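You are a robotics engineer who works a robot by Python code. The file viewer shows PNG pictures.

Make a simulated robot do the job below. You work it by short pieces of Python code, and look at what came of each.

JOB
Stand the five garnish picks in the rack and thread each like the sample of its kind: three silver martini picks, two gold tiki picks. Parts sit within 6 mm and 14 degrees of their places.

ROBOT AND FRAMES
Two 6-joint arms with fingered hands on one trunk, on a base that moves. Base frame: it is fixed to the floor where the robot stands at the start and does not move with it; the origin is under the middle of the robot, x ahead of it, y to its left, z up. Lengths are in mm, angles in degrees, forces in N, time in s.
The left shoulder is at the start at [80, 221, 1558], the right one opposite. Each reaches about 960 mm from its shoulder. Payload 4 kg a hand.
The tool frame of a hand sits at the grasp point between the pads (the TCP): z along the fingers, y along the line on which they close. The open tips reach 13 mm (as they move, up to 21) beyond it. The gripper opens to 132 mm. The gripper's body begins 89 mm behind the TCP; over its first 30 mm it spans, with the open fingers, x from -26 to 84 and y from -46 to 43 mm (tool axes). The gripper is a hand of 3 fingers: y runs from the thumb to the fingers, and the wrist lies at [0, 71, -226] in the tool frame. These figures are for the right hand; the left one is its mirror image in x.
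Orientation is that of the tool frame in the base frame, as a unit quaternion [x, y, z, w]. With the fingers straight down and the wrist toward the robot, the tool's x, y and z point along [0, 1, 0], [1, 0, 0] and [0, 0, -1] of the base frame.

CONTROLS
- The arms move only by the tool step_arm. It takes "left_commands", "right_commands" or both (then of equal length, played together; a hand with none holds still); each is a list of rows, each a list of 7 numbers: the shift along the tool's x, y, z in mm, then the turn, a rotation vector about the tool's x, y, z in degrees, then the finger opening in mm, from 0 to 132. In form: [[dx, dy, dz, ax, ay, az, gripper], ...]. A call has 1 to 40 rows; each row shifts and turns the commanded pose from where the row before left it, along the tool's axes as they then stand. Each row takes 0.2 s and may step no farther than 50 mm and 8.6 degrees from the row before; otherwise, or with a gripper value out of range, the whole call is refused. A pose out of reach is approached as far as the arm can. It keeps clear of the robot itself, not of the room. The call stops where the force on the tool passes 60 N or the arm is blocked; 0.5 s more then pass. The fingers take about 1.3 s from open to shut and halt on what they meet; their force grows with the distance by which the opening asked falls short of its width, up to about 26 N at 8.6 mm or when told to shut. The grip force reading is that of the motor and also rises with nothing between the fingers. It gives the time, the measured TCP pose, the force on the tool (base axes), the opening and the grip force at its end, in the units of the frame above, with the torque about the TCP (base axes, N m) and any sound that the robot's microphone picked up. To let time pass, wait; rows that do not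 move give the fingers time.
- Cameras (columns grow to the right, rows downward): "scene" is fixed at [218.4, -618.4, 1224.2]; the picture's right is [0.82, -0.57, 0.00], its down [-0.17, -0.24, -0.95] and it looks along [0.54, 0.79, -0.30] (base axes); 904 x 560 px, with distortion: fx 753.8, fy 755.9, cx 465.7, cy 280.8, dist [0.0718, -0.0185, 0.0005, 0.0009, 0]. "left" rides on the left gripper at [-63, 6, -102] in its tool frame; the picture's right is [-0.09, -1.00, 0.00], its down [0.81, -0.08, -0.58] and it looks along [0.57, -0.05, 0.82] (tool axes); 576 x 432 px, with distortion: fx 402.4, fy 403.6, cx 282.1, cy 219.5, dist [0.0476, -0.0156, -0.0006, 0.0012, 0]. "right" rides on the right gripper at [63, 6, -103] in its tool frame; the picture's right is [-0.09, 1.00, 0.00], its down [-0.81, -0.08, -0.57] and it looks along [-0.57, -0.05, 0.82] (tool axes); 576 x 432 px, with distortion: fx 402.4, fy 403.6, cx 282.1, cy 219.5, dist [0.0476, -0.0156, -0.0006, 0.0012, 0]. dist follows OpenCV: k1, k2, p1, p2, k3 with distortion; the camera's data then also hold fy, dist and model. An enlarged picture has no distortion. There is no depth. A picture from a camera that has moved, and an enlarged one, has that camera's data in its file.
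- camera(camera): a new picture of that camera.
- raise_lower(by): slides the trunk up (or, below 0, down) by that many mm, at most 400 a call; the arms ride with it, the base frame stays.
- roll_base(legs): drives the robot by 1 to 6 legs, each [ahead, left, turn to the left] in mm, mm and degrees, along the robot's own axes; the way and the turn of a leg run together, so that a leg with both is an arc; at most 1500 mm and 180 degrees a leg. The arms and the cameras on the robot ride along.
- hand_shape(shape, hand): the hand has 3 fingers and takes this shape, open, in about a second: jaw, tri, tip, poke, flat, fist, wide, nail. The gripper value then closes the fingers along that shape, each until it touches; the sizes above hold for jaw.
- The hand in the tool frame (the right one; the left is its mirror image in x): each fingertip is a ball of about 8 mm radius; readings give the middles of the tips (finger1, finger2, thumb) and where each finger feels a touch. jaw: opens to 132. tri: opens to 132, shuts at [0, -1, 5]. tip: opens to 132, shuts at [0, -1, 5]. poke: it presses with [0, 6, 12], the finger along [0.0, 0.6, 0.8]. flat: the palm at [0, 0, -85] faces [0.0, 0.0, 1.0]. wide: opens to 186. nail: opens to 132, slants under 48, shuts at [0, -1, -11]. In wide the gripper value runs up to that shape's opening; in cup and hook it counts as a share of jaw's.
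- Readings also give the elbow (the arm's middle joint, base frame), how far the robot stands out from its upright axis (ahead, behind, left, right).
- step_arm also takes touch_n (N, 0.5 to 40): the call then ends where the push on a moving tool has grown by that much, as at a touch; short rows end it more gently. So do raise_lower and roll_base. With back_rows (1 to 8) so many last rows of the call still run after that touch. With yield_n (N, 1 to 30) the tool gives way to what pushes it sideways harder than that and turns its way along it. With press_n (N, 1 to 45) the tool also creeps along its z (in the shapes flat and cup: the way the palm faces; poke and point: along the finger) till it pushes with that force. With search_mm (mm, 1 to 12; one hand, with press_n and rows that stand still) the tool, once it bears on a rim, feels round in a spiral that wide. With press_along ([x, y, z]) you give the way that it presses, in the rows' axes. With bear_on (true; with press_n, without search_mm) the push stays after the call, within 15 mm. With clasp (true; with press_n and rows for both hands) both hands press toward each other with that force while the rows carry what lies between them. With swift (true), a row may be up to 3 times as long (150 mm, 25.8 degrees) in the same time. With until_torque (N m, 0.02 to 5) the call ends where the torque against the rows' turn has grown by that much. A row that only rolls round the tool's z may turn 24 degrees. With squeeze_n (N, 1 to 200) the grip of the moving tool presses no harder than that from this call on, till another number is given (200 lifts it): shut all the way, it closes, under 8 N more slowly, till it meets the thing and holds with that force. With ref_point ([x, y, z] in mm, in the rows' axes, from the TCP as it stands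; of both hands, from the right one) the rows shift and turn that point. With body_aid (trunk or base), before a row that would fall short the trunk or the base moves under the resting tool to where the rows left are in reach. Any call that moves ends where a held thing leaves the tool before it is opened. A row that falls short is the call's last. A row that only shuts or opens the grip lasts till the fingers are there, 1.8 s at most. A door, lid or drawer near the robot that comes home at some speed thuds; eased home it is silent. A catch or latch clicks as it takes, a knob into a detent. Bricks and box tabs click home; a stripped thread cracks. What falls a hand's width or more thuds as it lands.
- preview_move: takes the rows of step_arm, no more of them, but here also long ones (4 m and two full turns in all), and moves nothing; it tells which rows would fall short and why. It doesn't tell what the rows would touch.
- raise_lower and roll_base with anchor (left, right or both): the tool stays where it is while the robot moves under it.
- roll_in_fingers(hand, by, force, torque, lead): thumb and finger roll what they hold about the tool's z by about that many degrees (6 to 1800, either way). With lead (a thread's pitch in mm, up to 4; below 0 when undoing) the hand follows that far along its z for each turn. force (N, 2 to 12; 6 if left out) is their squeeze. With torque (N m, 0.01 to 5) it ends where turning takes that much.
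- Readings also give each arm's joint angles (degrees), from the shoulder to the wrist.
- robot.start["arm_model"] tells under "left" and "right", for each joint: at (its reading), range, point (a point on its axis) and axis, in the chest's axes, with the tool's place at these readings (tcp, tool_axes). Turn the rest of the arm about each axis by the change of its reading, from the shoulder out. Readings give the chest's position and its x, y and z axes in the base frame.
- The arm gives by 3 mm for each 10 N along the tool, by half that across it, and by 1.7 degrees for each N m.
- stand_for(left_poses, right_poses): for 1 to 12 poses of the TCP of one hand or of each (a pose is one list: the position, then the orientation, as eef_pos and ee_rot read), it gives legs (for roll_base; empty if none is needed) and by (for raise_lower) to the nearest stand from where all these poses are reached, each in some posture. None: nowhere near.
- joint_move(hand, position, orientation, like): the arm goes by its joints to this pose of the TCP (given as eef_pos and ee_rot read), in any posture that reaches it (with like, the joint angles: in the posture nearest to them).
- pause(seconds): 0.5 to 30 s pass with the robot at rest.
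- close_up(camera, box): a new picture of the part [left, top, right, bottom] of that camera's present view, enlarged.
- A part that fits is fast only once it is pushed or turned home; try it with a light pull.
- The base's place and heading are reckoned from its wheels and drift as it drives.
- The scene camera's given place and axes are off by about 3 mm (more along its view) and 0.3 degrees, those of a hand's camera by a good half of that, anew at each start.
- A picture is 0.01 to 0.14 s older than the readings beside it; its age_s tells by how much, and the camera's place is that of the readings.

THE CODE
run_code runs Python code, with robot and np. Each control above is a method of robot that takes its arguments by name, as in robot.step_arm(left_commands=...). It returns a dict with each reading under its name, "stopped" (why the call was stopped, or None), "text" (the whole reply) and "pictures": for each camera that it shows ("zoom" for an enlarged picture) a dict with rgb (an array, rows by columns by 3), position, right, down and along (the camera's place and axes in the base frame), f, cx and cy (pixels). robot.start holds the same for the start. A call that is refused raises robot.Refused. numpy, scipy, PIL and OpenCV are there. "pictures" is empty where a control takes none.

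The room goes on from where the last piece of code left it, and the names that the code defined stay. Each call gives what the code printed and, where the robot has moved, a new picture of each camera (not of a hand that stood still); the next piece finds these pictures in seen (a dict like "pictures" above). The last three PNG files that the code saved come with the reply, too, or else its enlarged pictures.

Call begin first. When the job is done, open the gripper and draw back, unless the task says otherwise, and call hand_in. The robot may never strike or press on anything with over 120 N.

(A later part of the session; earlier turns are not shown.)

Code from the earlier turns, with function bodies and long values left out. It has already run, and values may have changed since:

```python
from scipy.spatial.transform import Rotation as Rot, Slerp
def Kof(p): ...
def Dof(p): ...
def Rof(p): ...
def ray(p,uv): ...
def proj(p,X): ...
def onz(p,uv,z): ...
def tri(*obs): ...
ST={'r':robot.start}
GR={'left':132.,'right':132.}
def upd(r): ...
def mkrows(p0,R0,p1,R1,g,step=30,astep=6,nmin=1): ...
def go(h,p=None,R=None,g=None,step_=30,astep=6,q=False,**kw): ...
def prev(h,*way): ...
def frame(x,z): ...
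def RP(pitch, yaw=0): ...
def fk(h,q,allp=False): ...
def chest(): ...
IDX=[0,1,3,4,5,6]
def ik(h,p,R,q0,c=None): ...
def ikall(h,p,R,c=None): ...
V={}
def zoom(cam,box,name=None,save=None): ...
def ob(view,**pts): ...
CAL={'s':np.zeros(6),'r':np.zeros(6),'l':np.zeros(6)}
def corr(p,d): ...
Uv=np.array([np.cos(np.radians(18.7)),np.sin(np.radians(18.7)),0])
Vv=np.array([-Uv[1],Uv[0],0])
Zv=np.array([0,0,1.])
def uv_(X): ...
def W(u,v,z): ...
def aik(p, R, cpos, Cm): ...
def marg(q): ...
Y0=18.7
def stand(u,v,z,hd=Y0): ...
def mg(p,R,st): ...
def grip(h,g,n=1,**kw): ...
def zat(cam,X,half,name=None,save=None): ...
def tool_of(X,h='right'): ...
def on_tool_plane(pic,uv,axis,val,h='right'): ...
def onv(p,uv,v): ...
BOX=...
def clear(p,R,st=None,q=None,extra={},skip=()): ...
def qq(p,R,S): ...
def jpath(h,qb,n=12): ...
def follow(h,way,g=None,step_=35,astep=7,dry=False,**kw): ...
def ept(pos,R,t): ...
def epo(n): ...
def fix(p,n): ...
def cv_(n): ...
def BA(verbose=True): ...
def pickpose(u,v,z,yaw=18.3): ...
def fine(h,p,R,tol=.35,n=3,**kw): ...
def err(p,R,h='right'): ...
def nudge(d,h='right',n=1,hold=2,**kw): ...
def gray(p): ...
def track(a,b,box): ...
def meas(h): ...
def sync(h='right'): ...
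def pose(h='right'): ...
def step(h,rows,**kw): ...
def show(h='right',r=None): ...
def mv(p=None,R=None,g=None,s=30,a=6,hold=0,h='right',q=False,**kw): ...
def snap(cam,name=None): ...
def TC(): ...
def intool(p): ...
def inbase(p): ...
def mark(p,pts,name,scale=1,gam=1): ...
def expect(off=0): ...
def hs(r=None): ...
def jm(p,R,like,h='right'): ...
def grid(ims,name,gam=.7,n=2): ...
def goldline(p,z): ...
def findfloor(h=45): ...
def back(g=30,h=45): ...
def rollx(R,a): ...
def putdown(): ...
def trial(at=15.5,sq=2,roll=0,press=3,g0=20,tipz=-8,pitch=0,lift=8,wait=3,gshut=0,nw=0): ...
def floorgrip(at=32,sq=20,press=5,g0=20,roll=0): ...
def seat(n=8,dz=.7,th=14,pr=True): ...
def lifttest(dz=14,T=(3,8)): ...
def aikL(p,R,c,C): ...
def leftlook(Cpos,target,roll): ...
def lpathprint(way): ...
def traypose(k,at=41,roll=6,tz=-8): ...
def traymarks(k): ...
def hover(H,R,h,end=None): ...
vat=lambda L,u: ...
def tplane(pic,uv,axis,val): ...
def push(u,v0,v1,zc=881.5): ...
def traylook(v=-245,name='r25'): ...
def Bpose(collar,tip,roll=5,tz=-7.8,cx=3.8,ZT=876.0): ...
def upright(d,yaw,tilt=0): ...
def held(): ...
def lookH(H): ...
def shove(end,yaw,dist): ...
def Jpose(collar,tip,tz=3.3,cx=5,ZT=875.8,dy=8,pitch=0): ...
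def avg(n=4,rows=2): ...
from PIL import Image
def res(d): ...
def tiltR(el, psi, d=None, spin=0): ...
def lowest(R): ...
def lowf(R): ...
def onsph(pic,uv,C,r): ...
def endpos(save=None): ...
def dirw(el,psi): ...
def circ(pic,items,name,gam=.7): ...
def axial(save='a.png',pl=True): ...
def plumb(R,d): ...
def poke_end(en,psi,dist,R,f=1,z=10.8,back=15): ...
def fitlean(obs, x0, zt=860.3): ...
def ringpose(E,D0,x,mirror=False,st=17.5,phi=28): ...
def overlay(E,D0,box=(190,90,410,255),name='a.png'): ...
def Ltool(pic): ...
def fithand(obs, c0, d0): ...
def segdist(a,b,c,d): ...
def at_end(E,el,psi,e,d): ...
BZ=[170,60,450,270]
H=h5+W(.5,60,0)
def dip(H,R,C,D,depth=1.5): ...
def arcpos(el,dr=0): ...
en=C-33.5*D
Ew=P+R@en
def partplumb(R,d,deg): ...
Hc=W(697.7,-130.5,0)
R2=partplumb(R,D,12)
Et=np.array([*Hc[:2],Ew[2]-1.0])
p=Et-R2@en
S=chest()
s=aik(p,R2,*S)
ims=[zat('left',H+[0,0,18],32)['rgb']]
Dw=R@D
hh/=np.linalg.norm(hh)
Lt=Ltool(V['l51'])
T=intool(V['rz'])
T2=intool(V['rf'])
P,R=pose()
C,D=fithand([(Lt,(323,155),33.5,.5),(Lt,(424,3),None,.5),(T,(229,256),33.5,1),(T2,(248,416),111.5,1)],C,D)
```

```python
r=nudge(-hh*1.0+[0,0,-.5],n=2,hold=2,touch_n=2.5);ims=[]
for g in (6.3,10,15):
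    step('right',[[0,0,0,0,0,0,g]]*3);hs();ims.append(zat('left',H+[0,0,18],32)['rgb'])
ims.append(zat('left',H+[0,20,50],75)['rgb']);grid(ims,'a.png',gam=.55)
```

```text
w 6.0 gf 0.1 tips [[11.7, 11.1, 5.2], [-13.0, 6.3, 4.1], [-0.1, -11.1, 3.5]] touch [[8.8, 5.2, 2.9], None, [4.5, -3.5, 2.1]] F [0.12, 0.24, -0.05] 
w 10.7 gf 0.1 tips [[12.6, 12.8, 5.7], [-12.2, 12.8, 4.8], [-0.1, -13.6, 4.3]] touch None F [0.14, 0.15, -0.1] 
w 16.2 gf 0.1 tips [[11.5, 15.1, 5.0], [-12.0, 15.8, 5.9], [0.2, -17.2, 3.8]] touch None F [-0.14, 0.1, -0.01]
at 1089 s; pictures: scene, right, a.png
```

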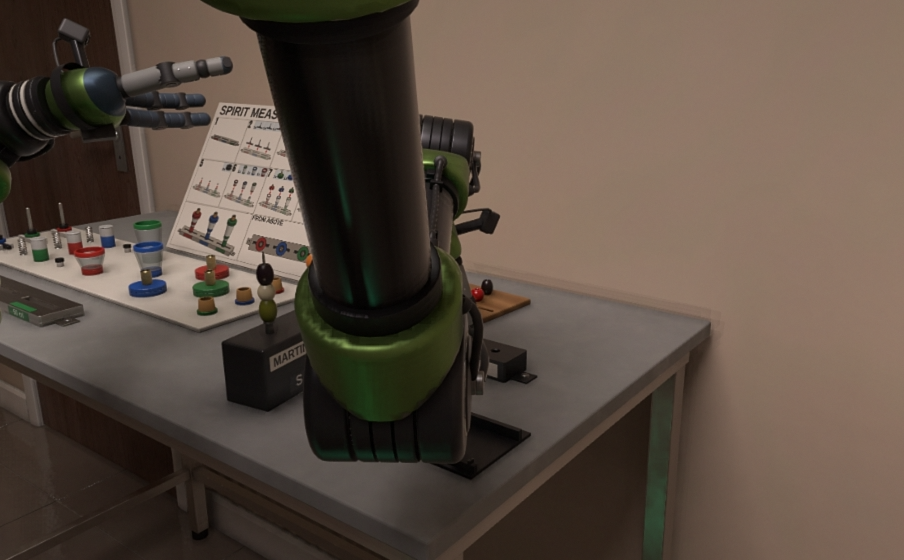

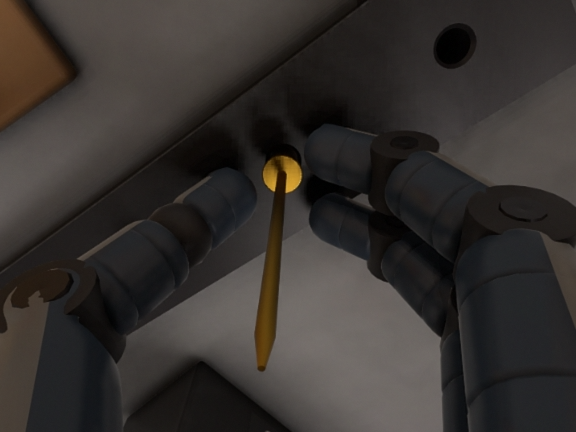

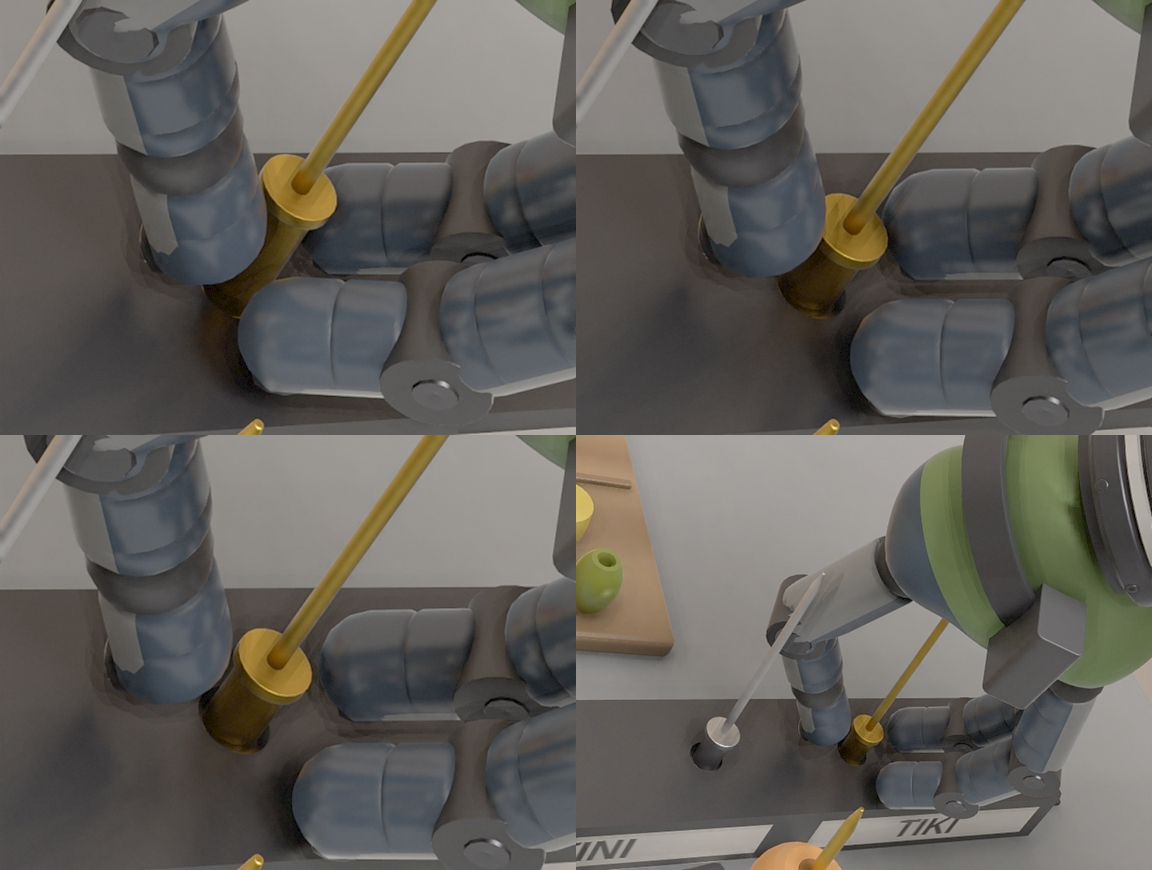

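```python
mv(pose()[0]+[0,0,115],s=12,touch_n=2)
BOX['pick4']=[690,705,-138,-122,887,984]
S=chest();way=[(W(600,-190,1015),RP(0,Y0-10)),(W(535,-200,925),RP(0,Y0))]
for p,R_ in way:
    s=aik(p,R_,*S);print(np.round(s[0][IDX]) if s else None,clear(p,R_,S,s[0] if s else None))
follow('right',way,g=40,step_=20,astep=4)
snap('right','r50');zoom('left',[20,190,380,430],'l52','a.png');
```

```text
t 1093.8 uvz [ 691.62 -125.57 1018.19] read- [-0.13  0.15 -0.29] 0.1deg F [0.2, 0.9, -0.6] w 16.2 gf 0.1 J [-33.  29. 102.   9. -89. 153.]  []
[ -24.   21.  115.   33. -107.  144.] (91, 'pick4', 6)
[ -26.    6.  119.   35. -101.  132.] (49, 'tray', 0)
t 1096.7 uvz [ 535.47 -199.52  924.92] read- [ 0.7   0.72 -0.12] 0.2deg F [0.6, 0.4, 0.2] w 40.4 gf 0.1 J [ -27.    6.  119.   35. -101.  132.]  []
at 1097 s; pictures: scene, right, a.png
```

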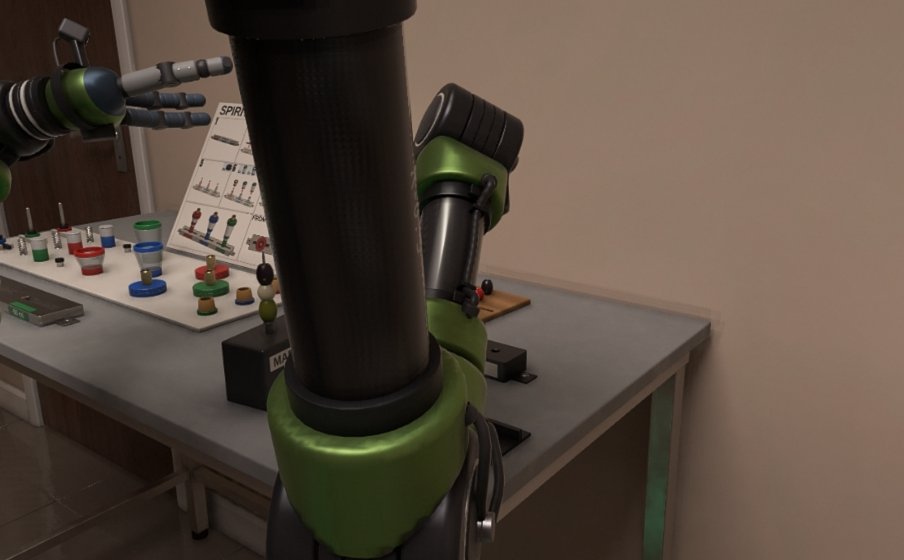

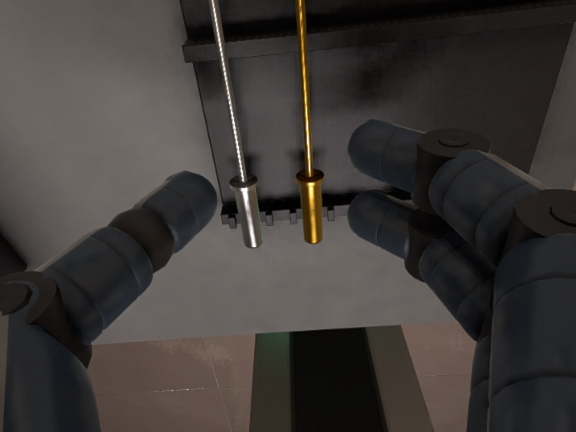

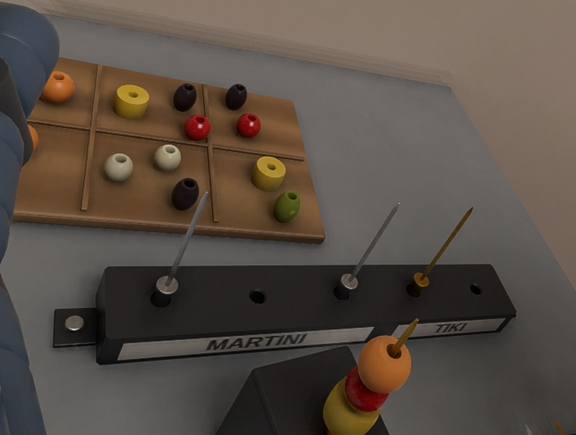

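```python
Z=inbase(V['r50'])
for n,q in (('e0 end',(253,243)),('e0 col',(243,180)),('e0 sh',(213,2)),('e1 end',(313,239)),('e1 col',(310,175)),('e1 sh',(300,2))): print(n,uv_(onz(Z,q,877)))
push(578,-195,-223)
mv(W(535,-205,925),RP(0,Y0),s=15,hold=2);snap('right','r51');
```

```text
e0 end [ 482.91 -180.92  877.  ]
e0 col [ 516.99 -181.3   877.  ]
e0 sh [ 583.21 -181.56  877.  ]
e1 end [ 482.5  -209.29  877.  ]
e1 col [ 516.61 -209.74  877.  ]
e1 sh [ 580.55 -209.82  877.  ]
w 40.4 gf 0.1 tips [[12.5, 27.3, 5.0], [-11.7, 28.2, 4.8], [-0.4, -29.2, 4.4]] {} None
t 1100.7 uvz [ 578.3  -224.04  888.6 ] read- [0. 0. 0.] 0.0deg F [-0.2, 0.5, -1.3] w 40.7 gf 0.0 J [-20.   8. 110.  38. -99. 124.] STOP stopped in row 8 (right hand): the force on the tool changed by as much as was asked; the commanded pose now lies on the row's line, as far along as the tool got []
t 1103.8 uvz [ 535.15 -205.07  924.8 ] read- [ 0.23 -0.11 -0.3 ] 0.2deg F [-0.39, -0.05, -0.03] w 40.1 gf 0.0 J [ -26.    6.  120.   35. -102.  132.]  []
at 1104 s; pictures: scene, right
```

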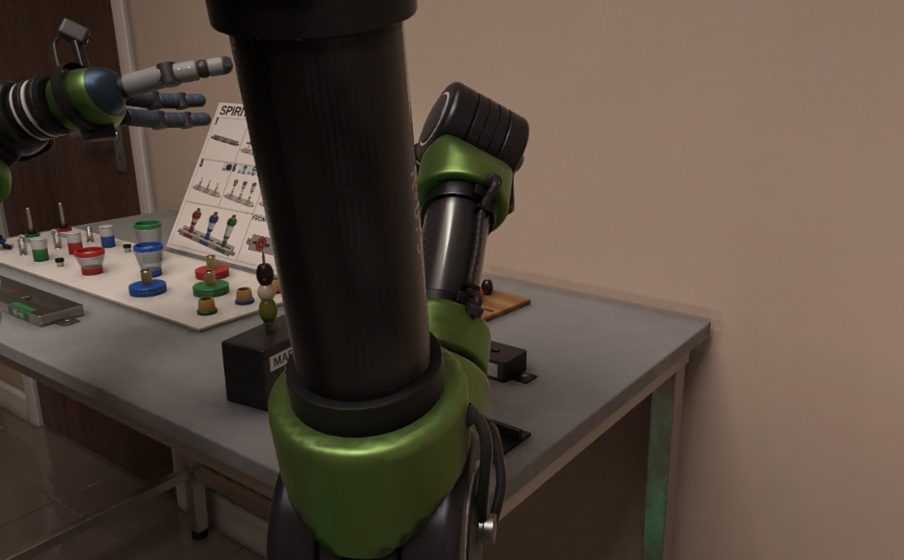

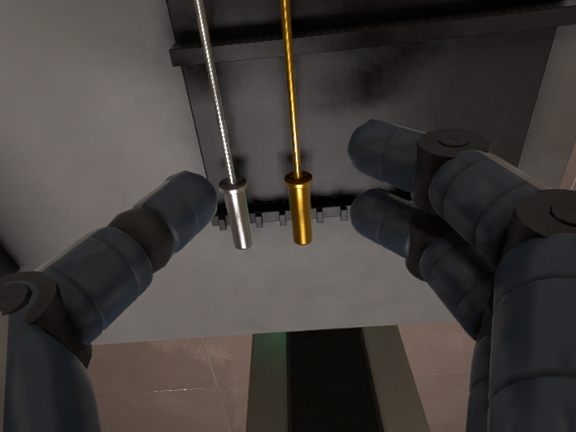

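```python
def push(u,v0,v1,zc=881.5):
    grip('right',40,2);th=np.array([0,-29,4.2]);R=RP(0,Y0);T0=W(u,v0,zc)
    mv(T0+[0,0,18]-R@th,R,s=15,hold=3,q=True);r=mv(T0-R@th,R,s=2.5,hold=1,touch_n=2.2,q=True)
    if not r['stopped']: mv(pose()[0]+Vv*(v1-v0),s=1.5,hold=1,touch_n=2.5,q=True);mv(pose()[0]-Vv*1.5*np.sign(v1-v0),q=True)
    mv(pose()[0]+[0,0,25],s=8,q=True)
push(578,-195.5,-224)
mv(W(535,-205,925),RP(0,Y0),s=15,hold=2);snap('right','r51');
```

```text
w 40.1 gf 0.0 tips [[12.5, 27.3, 5.0], [-11.4, 29.0, 5.7], [-0.4, -29.2, 4.4]] {} None
t 1108.0 uvz [ 577.83 -223.88  889.1 ] read- [0. 0. 0.] 0.0deg F [-0.2, 0.1, 0.5] w 40.5 gf 0.0 J [-20.   8. 111.  37. -99. 124.] STOP stopped in row 8 (right hand): the force on the tool changed by as much as was asked; the commanded pose now lies on the row's line, as far along as the tool got []
t 1110.5 uvz [ 534.64 -205.2   925.68] read- [-0.53 -0.29  1.02] 0.3deg F [-0.12, -0.01, 0.28] w 39.9 gf 0.2 J [ -26.    6.  120.   35. -102.  132.]  []
at 1111 s; pictures: scene
```

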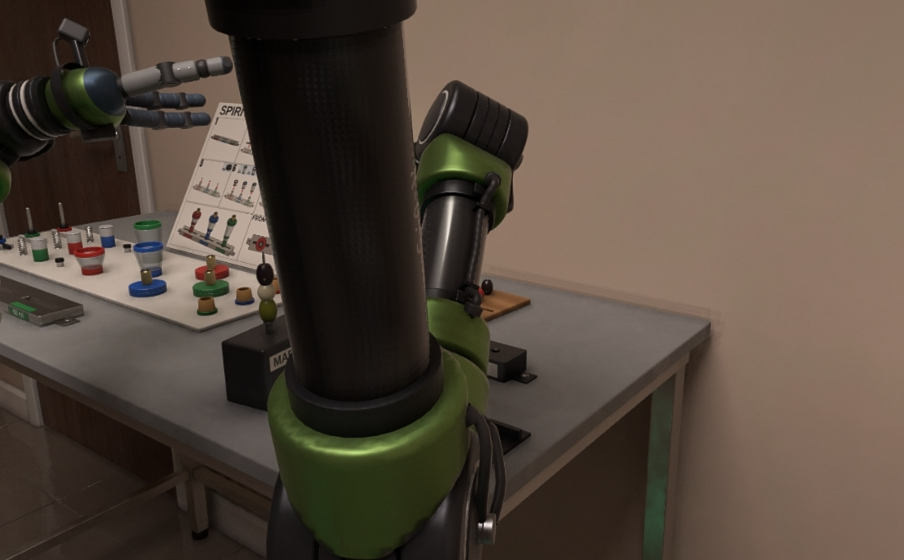

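```python
push(545,-195.5,-215.5)
mv(W(535,-205,925),RP(0,Y0),s=15,hold=2);snap('right','r51');Image.fromarray(V['r51']['rgb']).save('a.png')
```

```text
w 39.9 gf 0.1 tips [[12.5, 27.3, 5.0], [-12.4, 28.4, 5.8], [-0.4, -29.2, 4.4]] {} None
t 1120.9 uvz [ 534.41 -204.9   924.84] read- [-0.89  0.14 -0.24] 0.2deg F [-0.59, -0.38, -0.16] w 40.0 gf 0.1 J [ -26.    6.  120.   36. -102.  132.]  []
at 1121 s; pictures: scene, a.png
```

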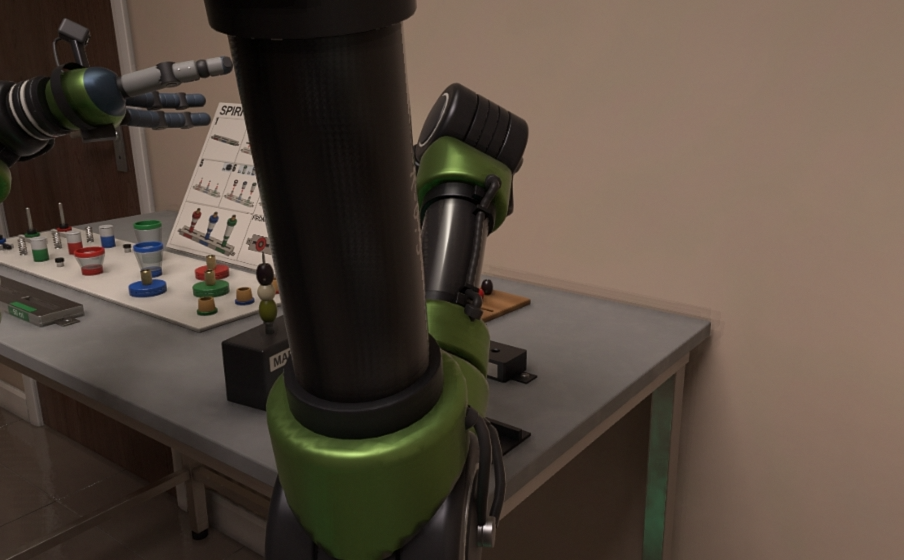

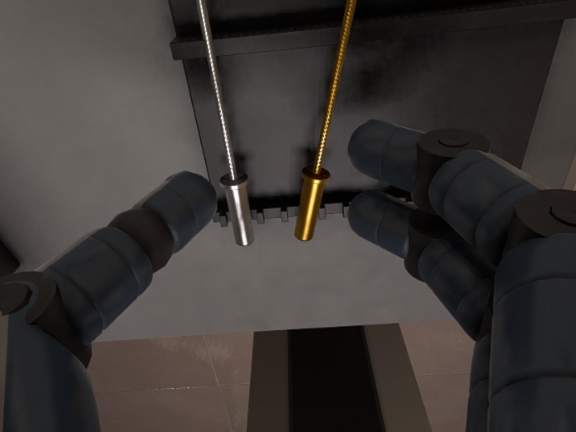

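```python
Z=inbase(V['r51']);e=uv_(onz(Z,(304,236),877));c=uv_(onz(Z,(316,173),877));s_=uv_(onz(Z,(351,2),877));yaw=np.degrees(np.arctan2(*(s_-e)[[1,0]]));print(e,c,s_,yaw)
shove(e,yaw,6)
mv(W(525,-212,915),RP(0,Y0),s=15,hold=3);snap('right','r52');zoom('right',[190,110,390,260],'rz','a.png');
```

```text
[ 483.62 -210.49  877.  ] [ 516.25 -217.58  877.  ] [ 577.81 -231.65  877.  ] -12.663660095463822
w 40.0 gf 0.1 tips [[12.5, 27.3, 5.0], [-12.4, 28.4, 5.8], [-0.4, -29.2, 4.4]] {} None
t 1131.3 uvz [ 524.69 -211.98  915.24] read- [-0.47  0.02  0.36] 0.1deg F [-0.3, -0.39, 0.17] w 40.0 gf 0.0 J [ -25.    3.  121.   36. -101.  131.]  []
at 1131 s; pictures: scene, right, a.png
```

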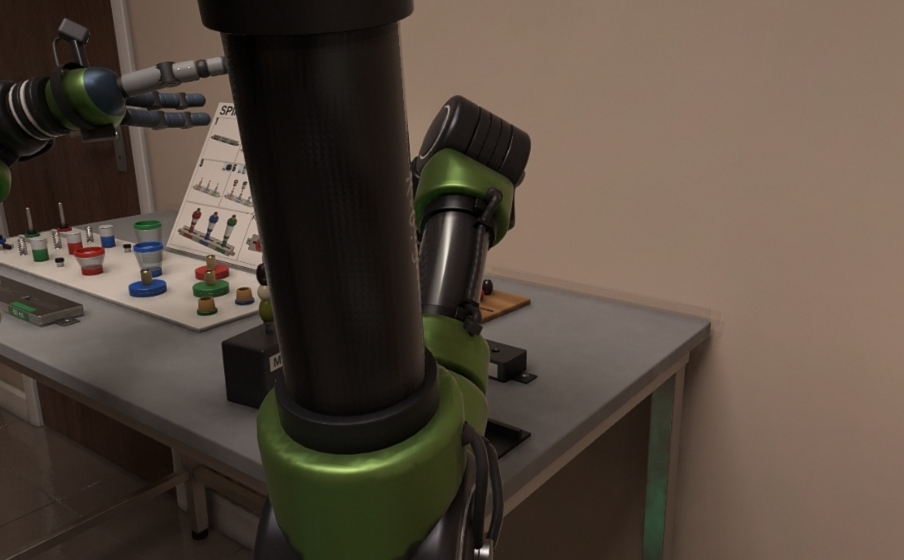

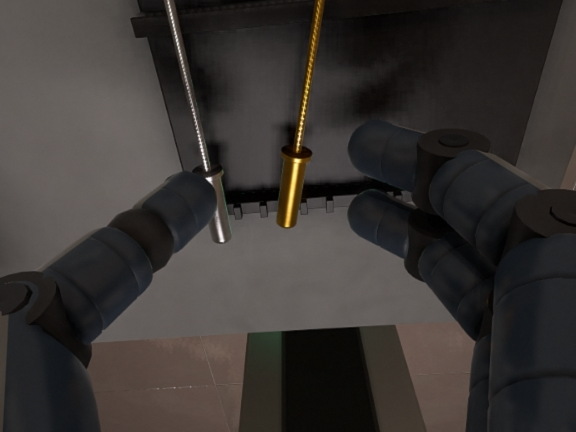

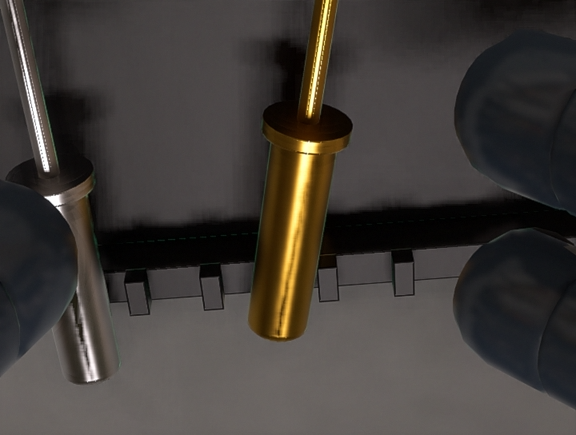

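```python
Z=inbase(V['r52']);Z2=inbase(V['rz']);c=uv_(onz(Z2,(308,122),876.5));e=uv_(onz(Z2,(277,328),876.5));s_=uv_(onz(Z,(320,2),876.5));print(e,c,s_,np.linalg.norm(c-e))
mv(W(520,-225,920),q=True)
upd(robot.hand_shape(shape='nail',hand='right'));GR['right']=132
grip('right',15,5)
p,R=Bpose(c[:2],s_[:2]);print(uv_(p))
mv(p+[0,0,16],R,s=10,a=3,hold=3,q=True);a=zoom('right',[170,110,450,320])['rgb']
r=mv(p,R,s=2,hold=2,touch_n=1.8);hs()
z=zoom('right',[170,110,450,320],'rz');T=intool(z);pw,Rw=pose()
b=circ(T,[(t,8) for t in ST['r']['right_fingertips']]+[(Rw.T@(W(*X)-pw),r_) for X,r_ in ((e,4.75),(c,6))],None,gam=1);grid([a,b],'a.png')
```

```text
[ 488.23 -210.39  876.5 ] [ 521.22 -217.38  876.5 ] [ 570.28 -227.94  876.5 ] 33.727711568200036
w 15.2 gf 0.1 tips [[11.5, 15.3, -10.2], [-12.3, 14.9, -10.2], [0.5, -17.5, -12.4]] {} None
[ 517.42 -217.35  868.16]
t 1140.3 uvz [ 517.48 -217.41  868.02] read- [ 0.35 -0.31 -0.82] 0.3deg F [0.19, 0.13, -0.13] w 15.2 gf 0.1 J [-23.  -3. 118.  39. -91. 125.]  []
w 15.2 gf 0.1 tips [[11.5, 15.3, -10.2], [-12.3, 14.9, -10.2], [0.1, -16.3, -11.8]] touch None F [0.19, 0.13, -0.13]
at 1140 s; pictures: scene, right, a.png
```

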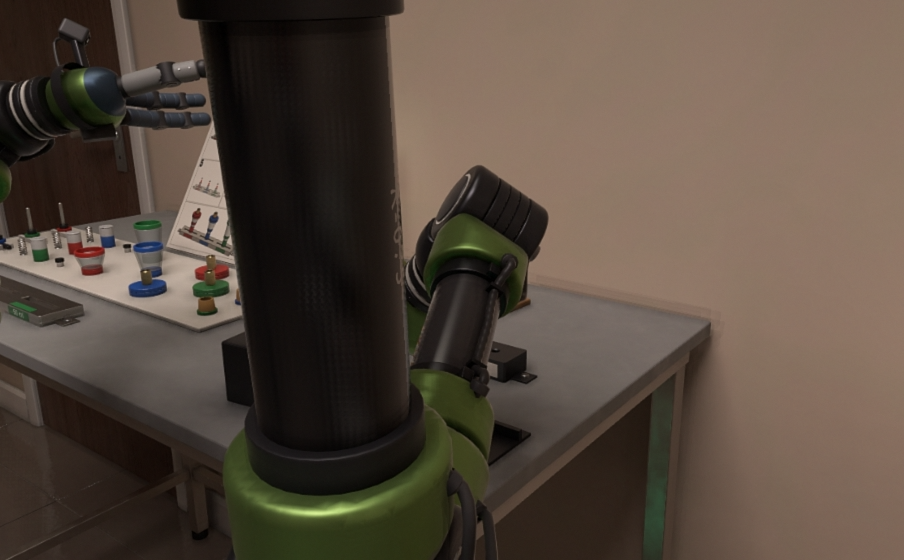

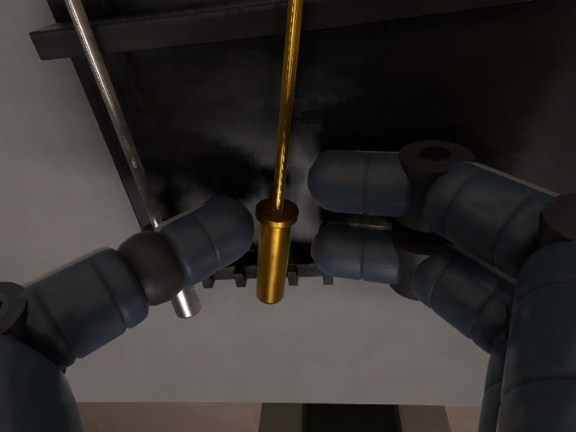

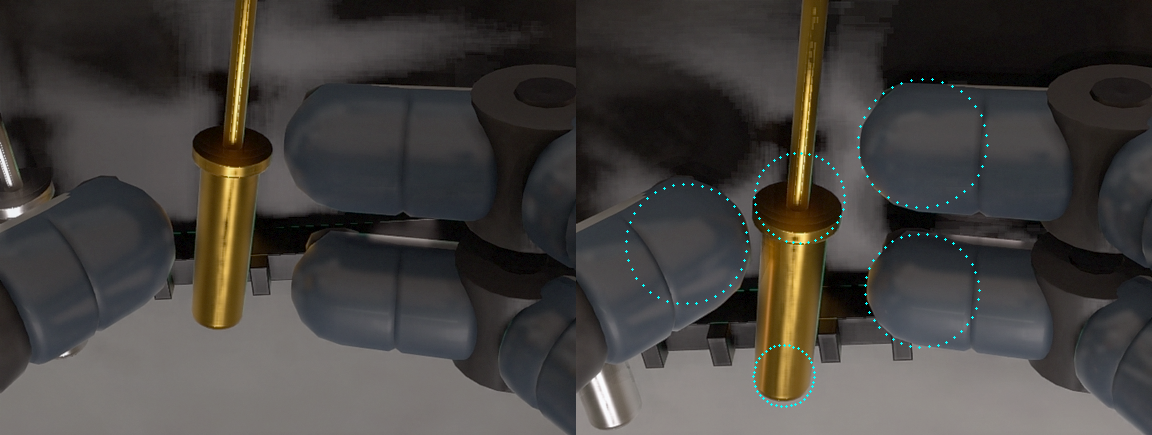

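```python
nudge(R@[-.7,0,0])
r=step('right',[[0,0,0,0,0,0,0]]*6,squeeze_n=20);hs()
a=zoom('right',[170,110,450,320])['rgb']
ok=seat();print(ok)
b=zoom('right',[170,110,450,320])['rgb']
if ok: print(lifttest(dz=6,T=(3,)))
grid([a,b,zoom('right',[170,110,450,320],'rz')['rgb']],'a.png');show()
```

```text
w 2.8 gf 19.8 tips [[11.6, 6.8, -11.8], [-11.8, 7.1, -11.2], [0.3, -7.7, -14.4]] touch [[11.6, 3.1, -8.0], [-9.2, 0.8, -7.0], [-0.7, -3.3, -9.3]] F [-0.28, 0.18, 1.64] 
True
w 1.1 gf 14.0 tips [[11.9, 7.4, -11.0], [-11.8, 7.1, -11.2], [-0.1, -8.1, -14.1]] touch [[13.0, 2.8, -6.0], [-8.1, 2.6, -5.0], [0.5, -4.0, -10.4]] F None 
w 1.0 gf 13.3 tips [[11.9, 7.4, -11.0], [-11.8, 7.1, -11.2], [0.3, -8.9, -13.4]] touch [[13.6, 2.7, -6.0], [-8.1, 1.7, -5.0], [0.1, -3.7, -9.0]] F [0.13, -0.13, -0.15] 
True
t 1146.7 uvz [ 516.89 -217.62  873.78] read- [ 0.09 -0.76 -0.48] 0.1deg F [0.13, -0.13, -0.15] w 1.0 gf 13.3 J [-23.  -3. 119.  39. -92. 126.]  []
at 1147 s; pictures: scene, right, a.png
```

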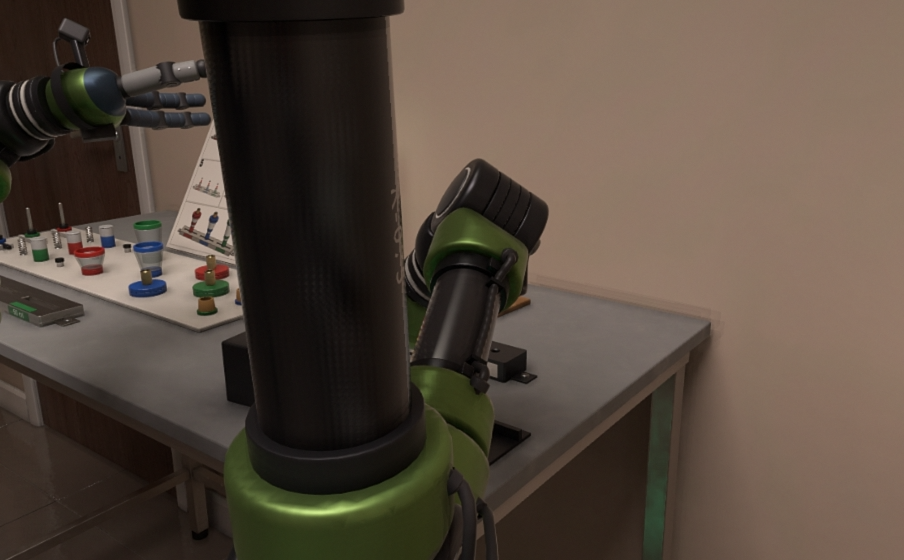

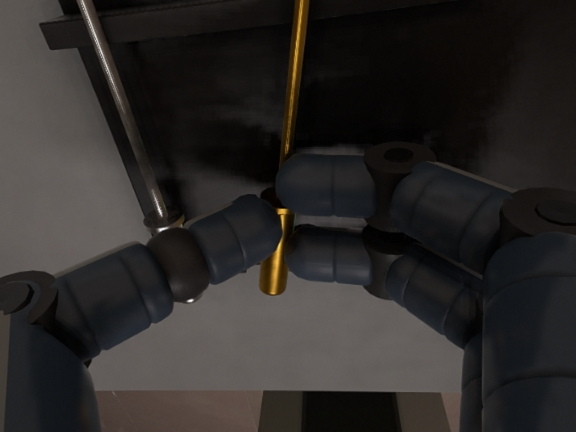

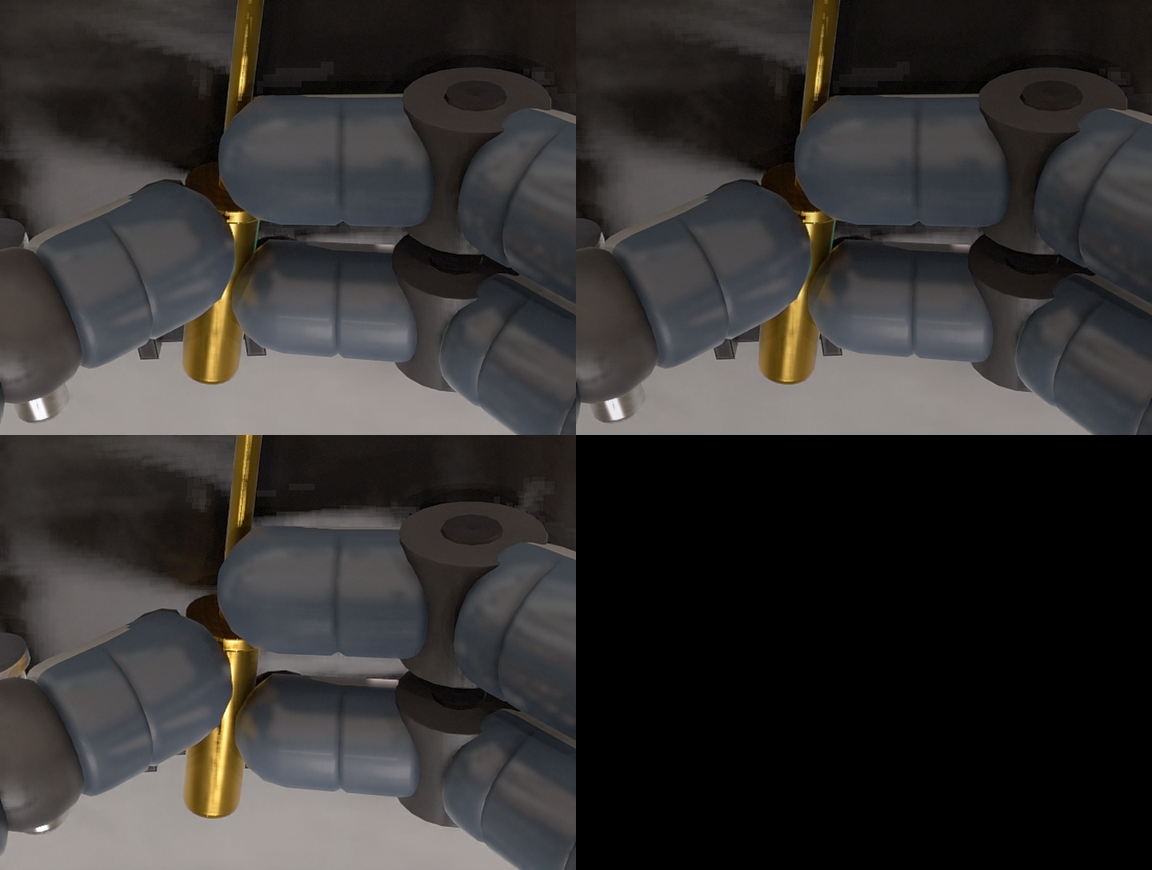

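```python
def tolean(v,pe,ps):
    T2=intool(snap('right','rf'))
    eB=tplane(T2,pe,2,-4.8);sB=tplane(T2,ps,2,-7.3);dB=(sB-eB)/np.linalg.norm(sB-eB);print(eB,dB)
    S=chest();P,R=pose()
    way=[(P+[0,0,9],R),at_end(W(560,v-10,892),8,-5,eB,dB),at_end(W(619,v,888),22,0,eB,dB),at_end(W(619,v,869),26,0,eB,dB)]
    for p,R_ in way:
        s=aik(p,R_,*S);print(np.round(uv_(p)),np.round(s[0][IDX]) if s else None,clear(p,R_,S,s[0] if s else None,skip=('table','rack')))
    follow('right',way,step_=8,astep=2);hs()
    if not held(): return False
    r=nudge([0,0,-3.5],n=4,hold=2,touch_n=1.8);show()
    for g in (5,10,16,24): step('right',[[0,0,0,0,0,0,g]]*2)
    mv(pose()[0]+[0,0,45]-Uv*20,RP(0,Y0),s=6,a=4,hold=1);return True
print(tolean(-184,(273,289),(301,2)))
snap('right','rf');
```

```text
[-31.51  -6.1   -4.8 ] [ 0.98  0.17 -0.03]
[ 517. -218.  883.] [-23.  -2. 119.  39. -93. 127.] (4, 'tray', 1)
[ 592. -197.  891.] [-25.   9. 108.  34. -95. 119.] (14, 'tray', 1)
[ 651. -185.  895.] [-25.  11. 105.  30. -87. 106.] (30, 'pick4', 13)
[ 650. -185.  878.] [-26.   8. 105.  28. -81. 103.] (25, 'pick4', 13)
t 1151.7 uvz [ 651.28 -184.66  887.8 ] read- [0. 0. 0.] 0.0deg F [0.0, -0.6, -0.6] w 0.0 gf 14.7 J [-26.  10. 106.  29. -85. 105.] STOP stopped in row 23 (right hand): the held thing left the tool; the commanded pose is now the measured one []
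w 0.0 gf 14.7 tips [[11.3, 2.0, -14.2], [-12.2, 0.8, -13.0], [-0.7, -5.7, -14.1]] touch None F None stopped in row 23 (right hand): the held thing left the tool; the commanded pose is now the measured one
False
at 1152 s; pictures: scene, right
```

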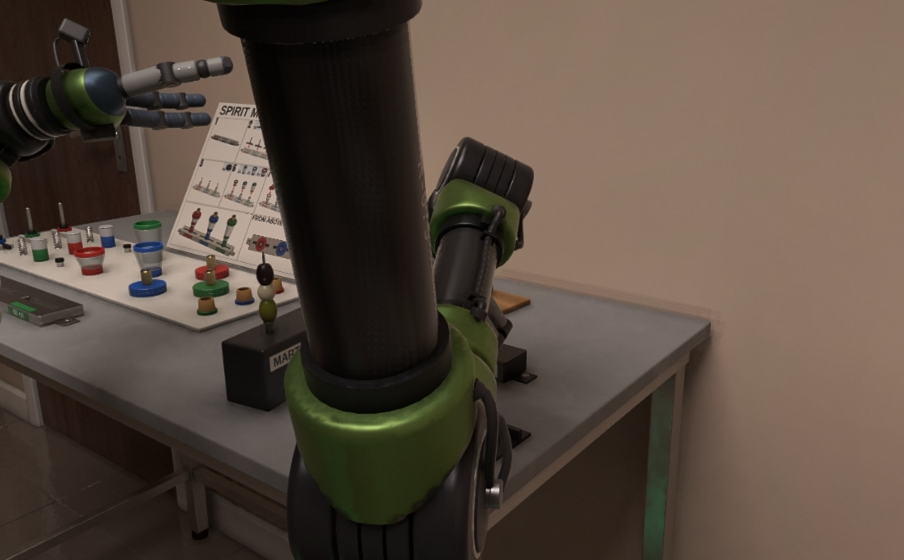

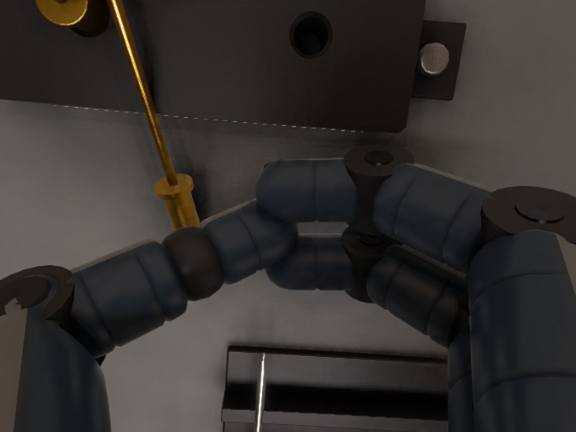

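```python
mv(W(625,-190,925),RP(0,Y0),g=20,s=8,a=4,hold=1)
upd(robot.hand_shape(shape='jaw',hand='right'));GR['right']=132
grip('right',40,4)
mv(W(628,-158,905),s=8,hold=3)
snap('right','rf');zoom('right',[200,70,360,190],'rz','a.png');zat('left',W(670,-148,890),70,'l50','b.png');
```

```text
t 1153.8 uvz [ 625.19 -189.9   925.88] read- [0.29 0.15 1.32] 0.1deg F [0.6, -0.5, 0.5] w 19.2 gf 0.1 J [ -22.   18.  104.   36. -100.  127.]  []
w 41.5 gf 0.0 tips [[11.9, 28.2, 5.0], [-12.4, 28.3, 4.5], [1.1, -29.2, 3.8]] {} None
t 1158.9 uvz [ 627.78 -157.95  905.04] read- [-1.26  0.26  0.26] 0.2deg F [0.08, 0.49, -0.07] w 41.5 gf 0.1 J [-26.  19.  98.  35. -95. 127.]  []
at 1159 s; pictures: scene, right, a.png, b.png
```

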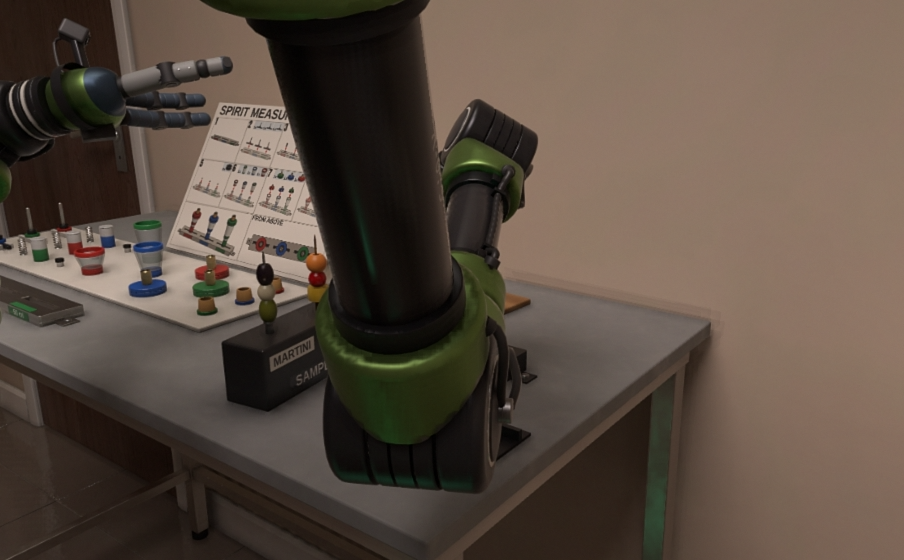

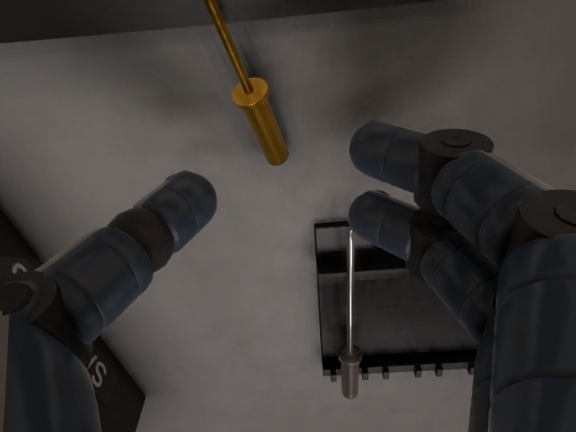

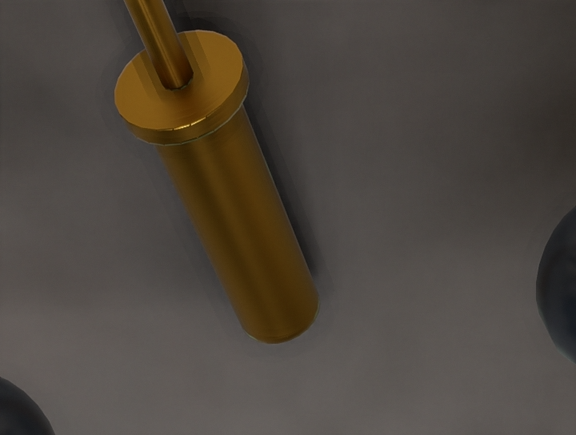

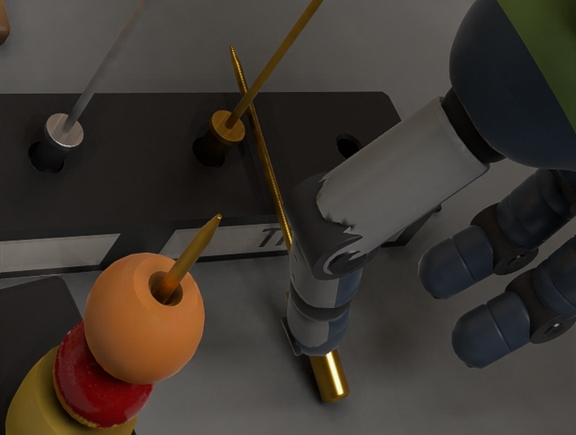

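```python
Z=inbase(V['rf']);Z2=inbase(V['rz']);L=corr(V['l50'],CAL['l'])
E,D0,x=fitlean([(Z2,(279,313),1.2),(Z2,(179,80),33.5),(L,(231,45),111.5)],[620,-148,0,25])
X=uv_(E+38*D0);print(X)
R=RP(12,Y0-5);th=np.array([0,-29,4.2]);T0=W(X[0],X[1]+17,X[2]+1);S=chest()
for X_ in (T0+[0,0,22],T0,T0-Vv*22):
    p=X_-R@th;s=aik(p,R,*S);print(np.round(s[0][IDX]),clear(p,R,S,s[0],skip=('table',)),np.round(uv_(p+R@[12,28,5])))
mv(T0+[0,0,22]-R@th,R,s=8,hold=2,q=True);r=mv(T0-R@th,R,s=2.5,hold=1,touch_n=2,q=True)
if not r['stopped']: mv(pose()[0]-Vv*21,s=1.5,hold=1,touch_n=2.5,q=True);mv(pose()[0]+Vv*3,q=True)
mv(pose()[0]+[0,0,25],s=8,q=True)
mv(W(628,-160,905),RP(0,Y0-5),s=8,hold=3)
snap('right','rf');zoom('right',[200,70,360,190],'rz','a.png');zat('left',W(670,-158,890),70,'l50','b.png');
```

```text
fit [ 622.38 -155.89   11.36   25.44] res 0.94
[ 656.02 -149.13  880.4 ]
[-27.  16. 102.  26. -85. 125.] (27, 'rack', 0) [ 663. -190.  905.]
[-27.  15.  99.  27. -82. 123.] (7, 'rack', 0) [ 663. -190.  883.]
[-25.  13. 101.  28. -83. 122.] (7, 'rack', 0) [ 663. -212.  883.]
t 1169.6 uvz [ 627.98 -159.99  905.03] read- [-0.12  0.05  0.17] 0.2deg F [-0.32, 0.1, -0.13] w 41.5 gf 0.0 J [-26.  18.  99.  33. -93. 131.]  []
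at 1170 s; pictures: scene, right, a.png, b.png
```

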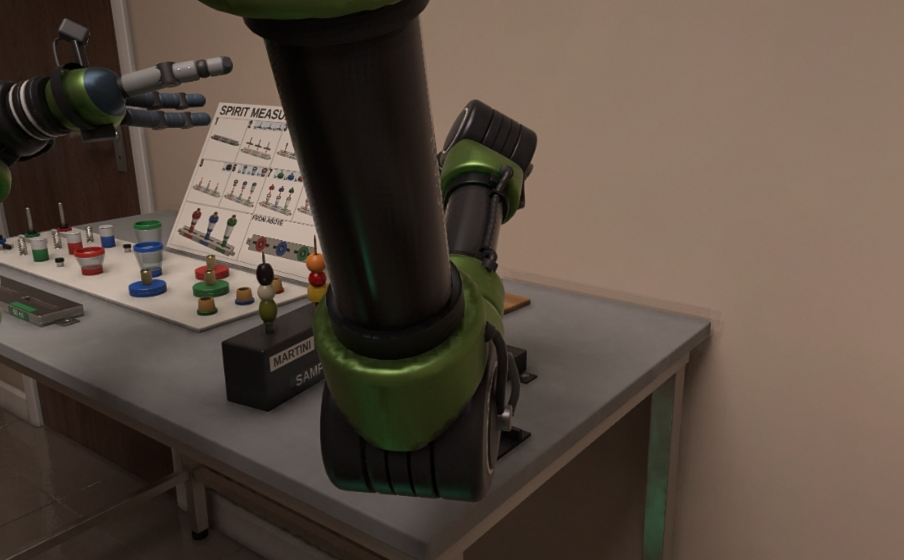

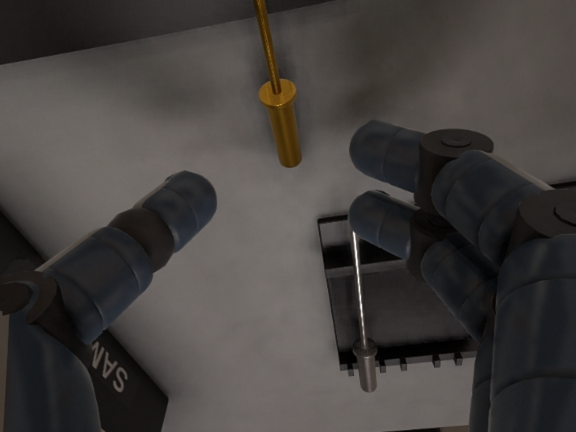

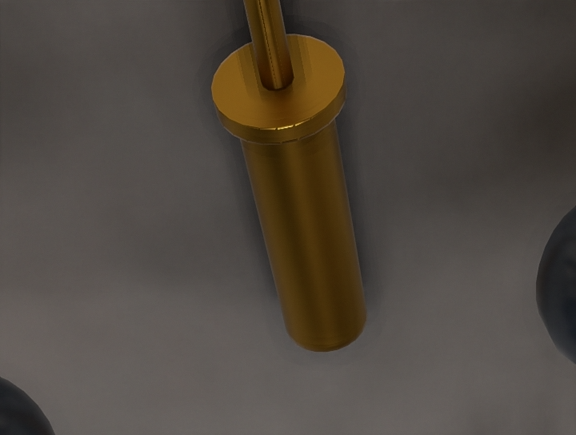

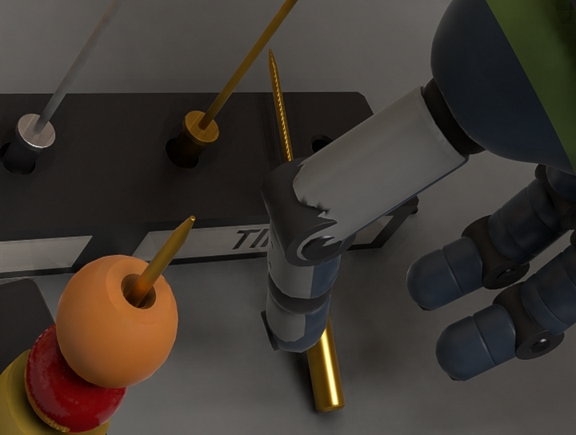

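```python
Z=inbase(V['rf']);Z2=inbase(V['rz']);L=corr(V['l50'],CAL['l'])
E,D0,x=fitlean([(Z2,(326,321),1.2),(Z2,(278,81),33.5),(L,(271,49),111.5)],[620,-148,0,25])
p,R=ringpose(E,D0,x,False,st=17.5,phi=26);print(uv_(p),clear(p,R,skip=('table','rack')),uv_(p+R@[63,6,-103]))
grip('right',18,3)
mv(p+[0,0,14],R,s=6,a=3,hold=1,q=True,touch_n=2.5)
r=mv(p,R,s=2,hold=2,touch_n=2);hs();overlay(E,D0);zat('left',W(695,-150,970),60,'l53','b.png');
```

```text
fit [ 620.34 -162.01   -1.55   24.39] res 0.54
[ 636.4  -162.44  876.05] (6, 'pick4', 13) [ 702.09 -170.22  977.24]
w 17.4 gf 0.0 tips [[12.0, 15.1, 4.5], [-11.2, 17.3, 4.8], [0.1, -17.9, 3.7]] {} None
t 1174.7 uvz [ 636.29 -162.45  875.99] read- [-0.63 -0.03 -0.39] 0.2deg F [0.02, -0.46, 0.01] w 17.0 gf 0.0 J [-24.  19.  93.  35. -91. 126.]  []
w 17.0 gf 0.0 tips [[12.0, 15.1, 4.5], [-11.2, 17.3, 4.8], [0.1, -17.9, 3.7]] touch None F [0.02, -0.46, 0.01]
at 1175 s; pictures: scene, right, a.png, b.png
```

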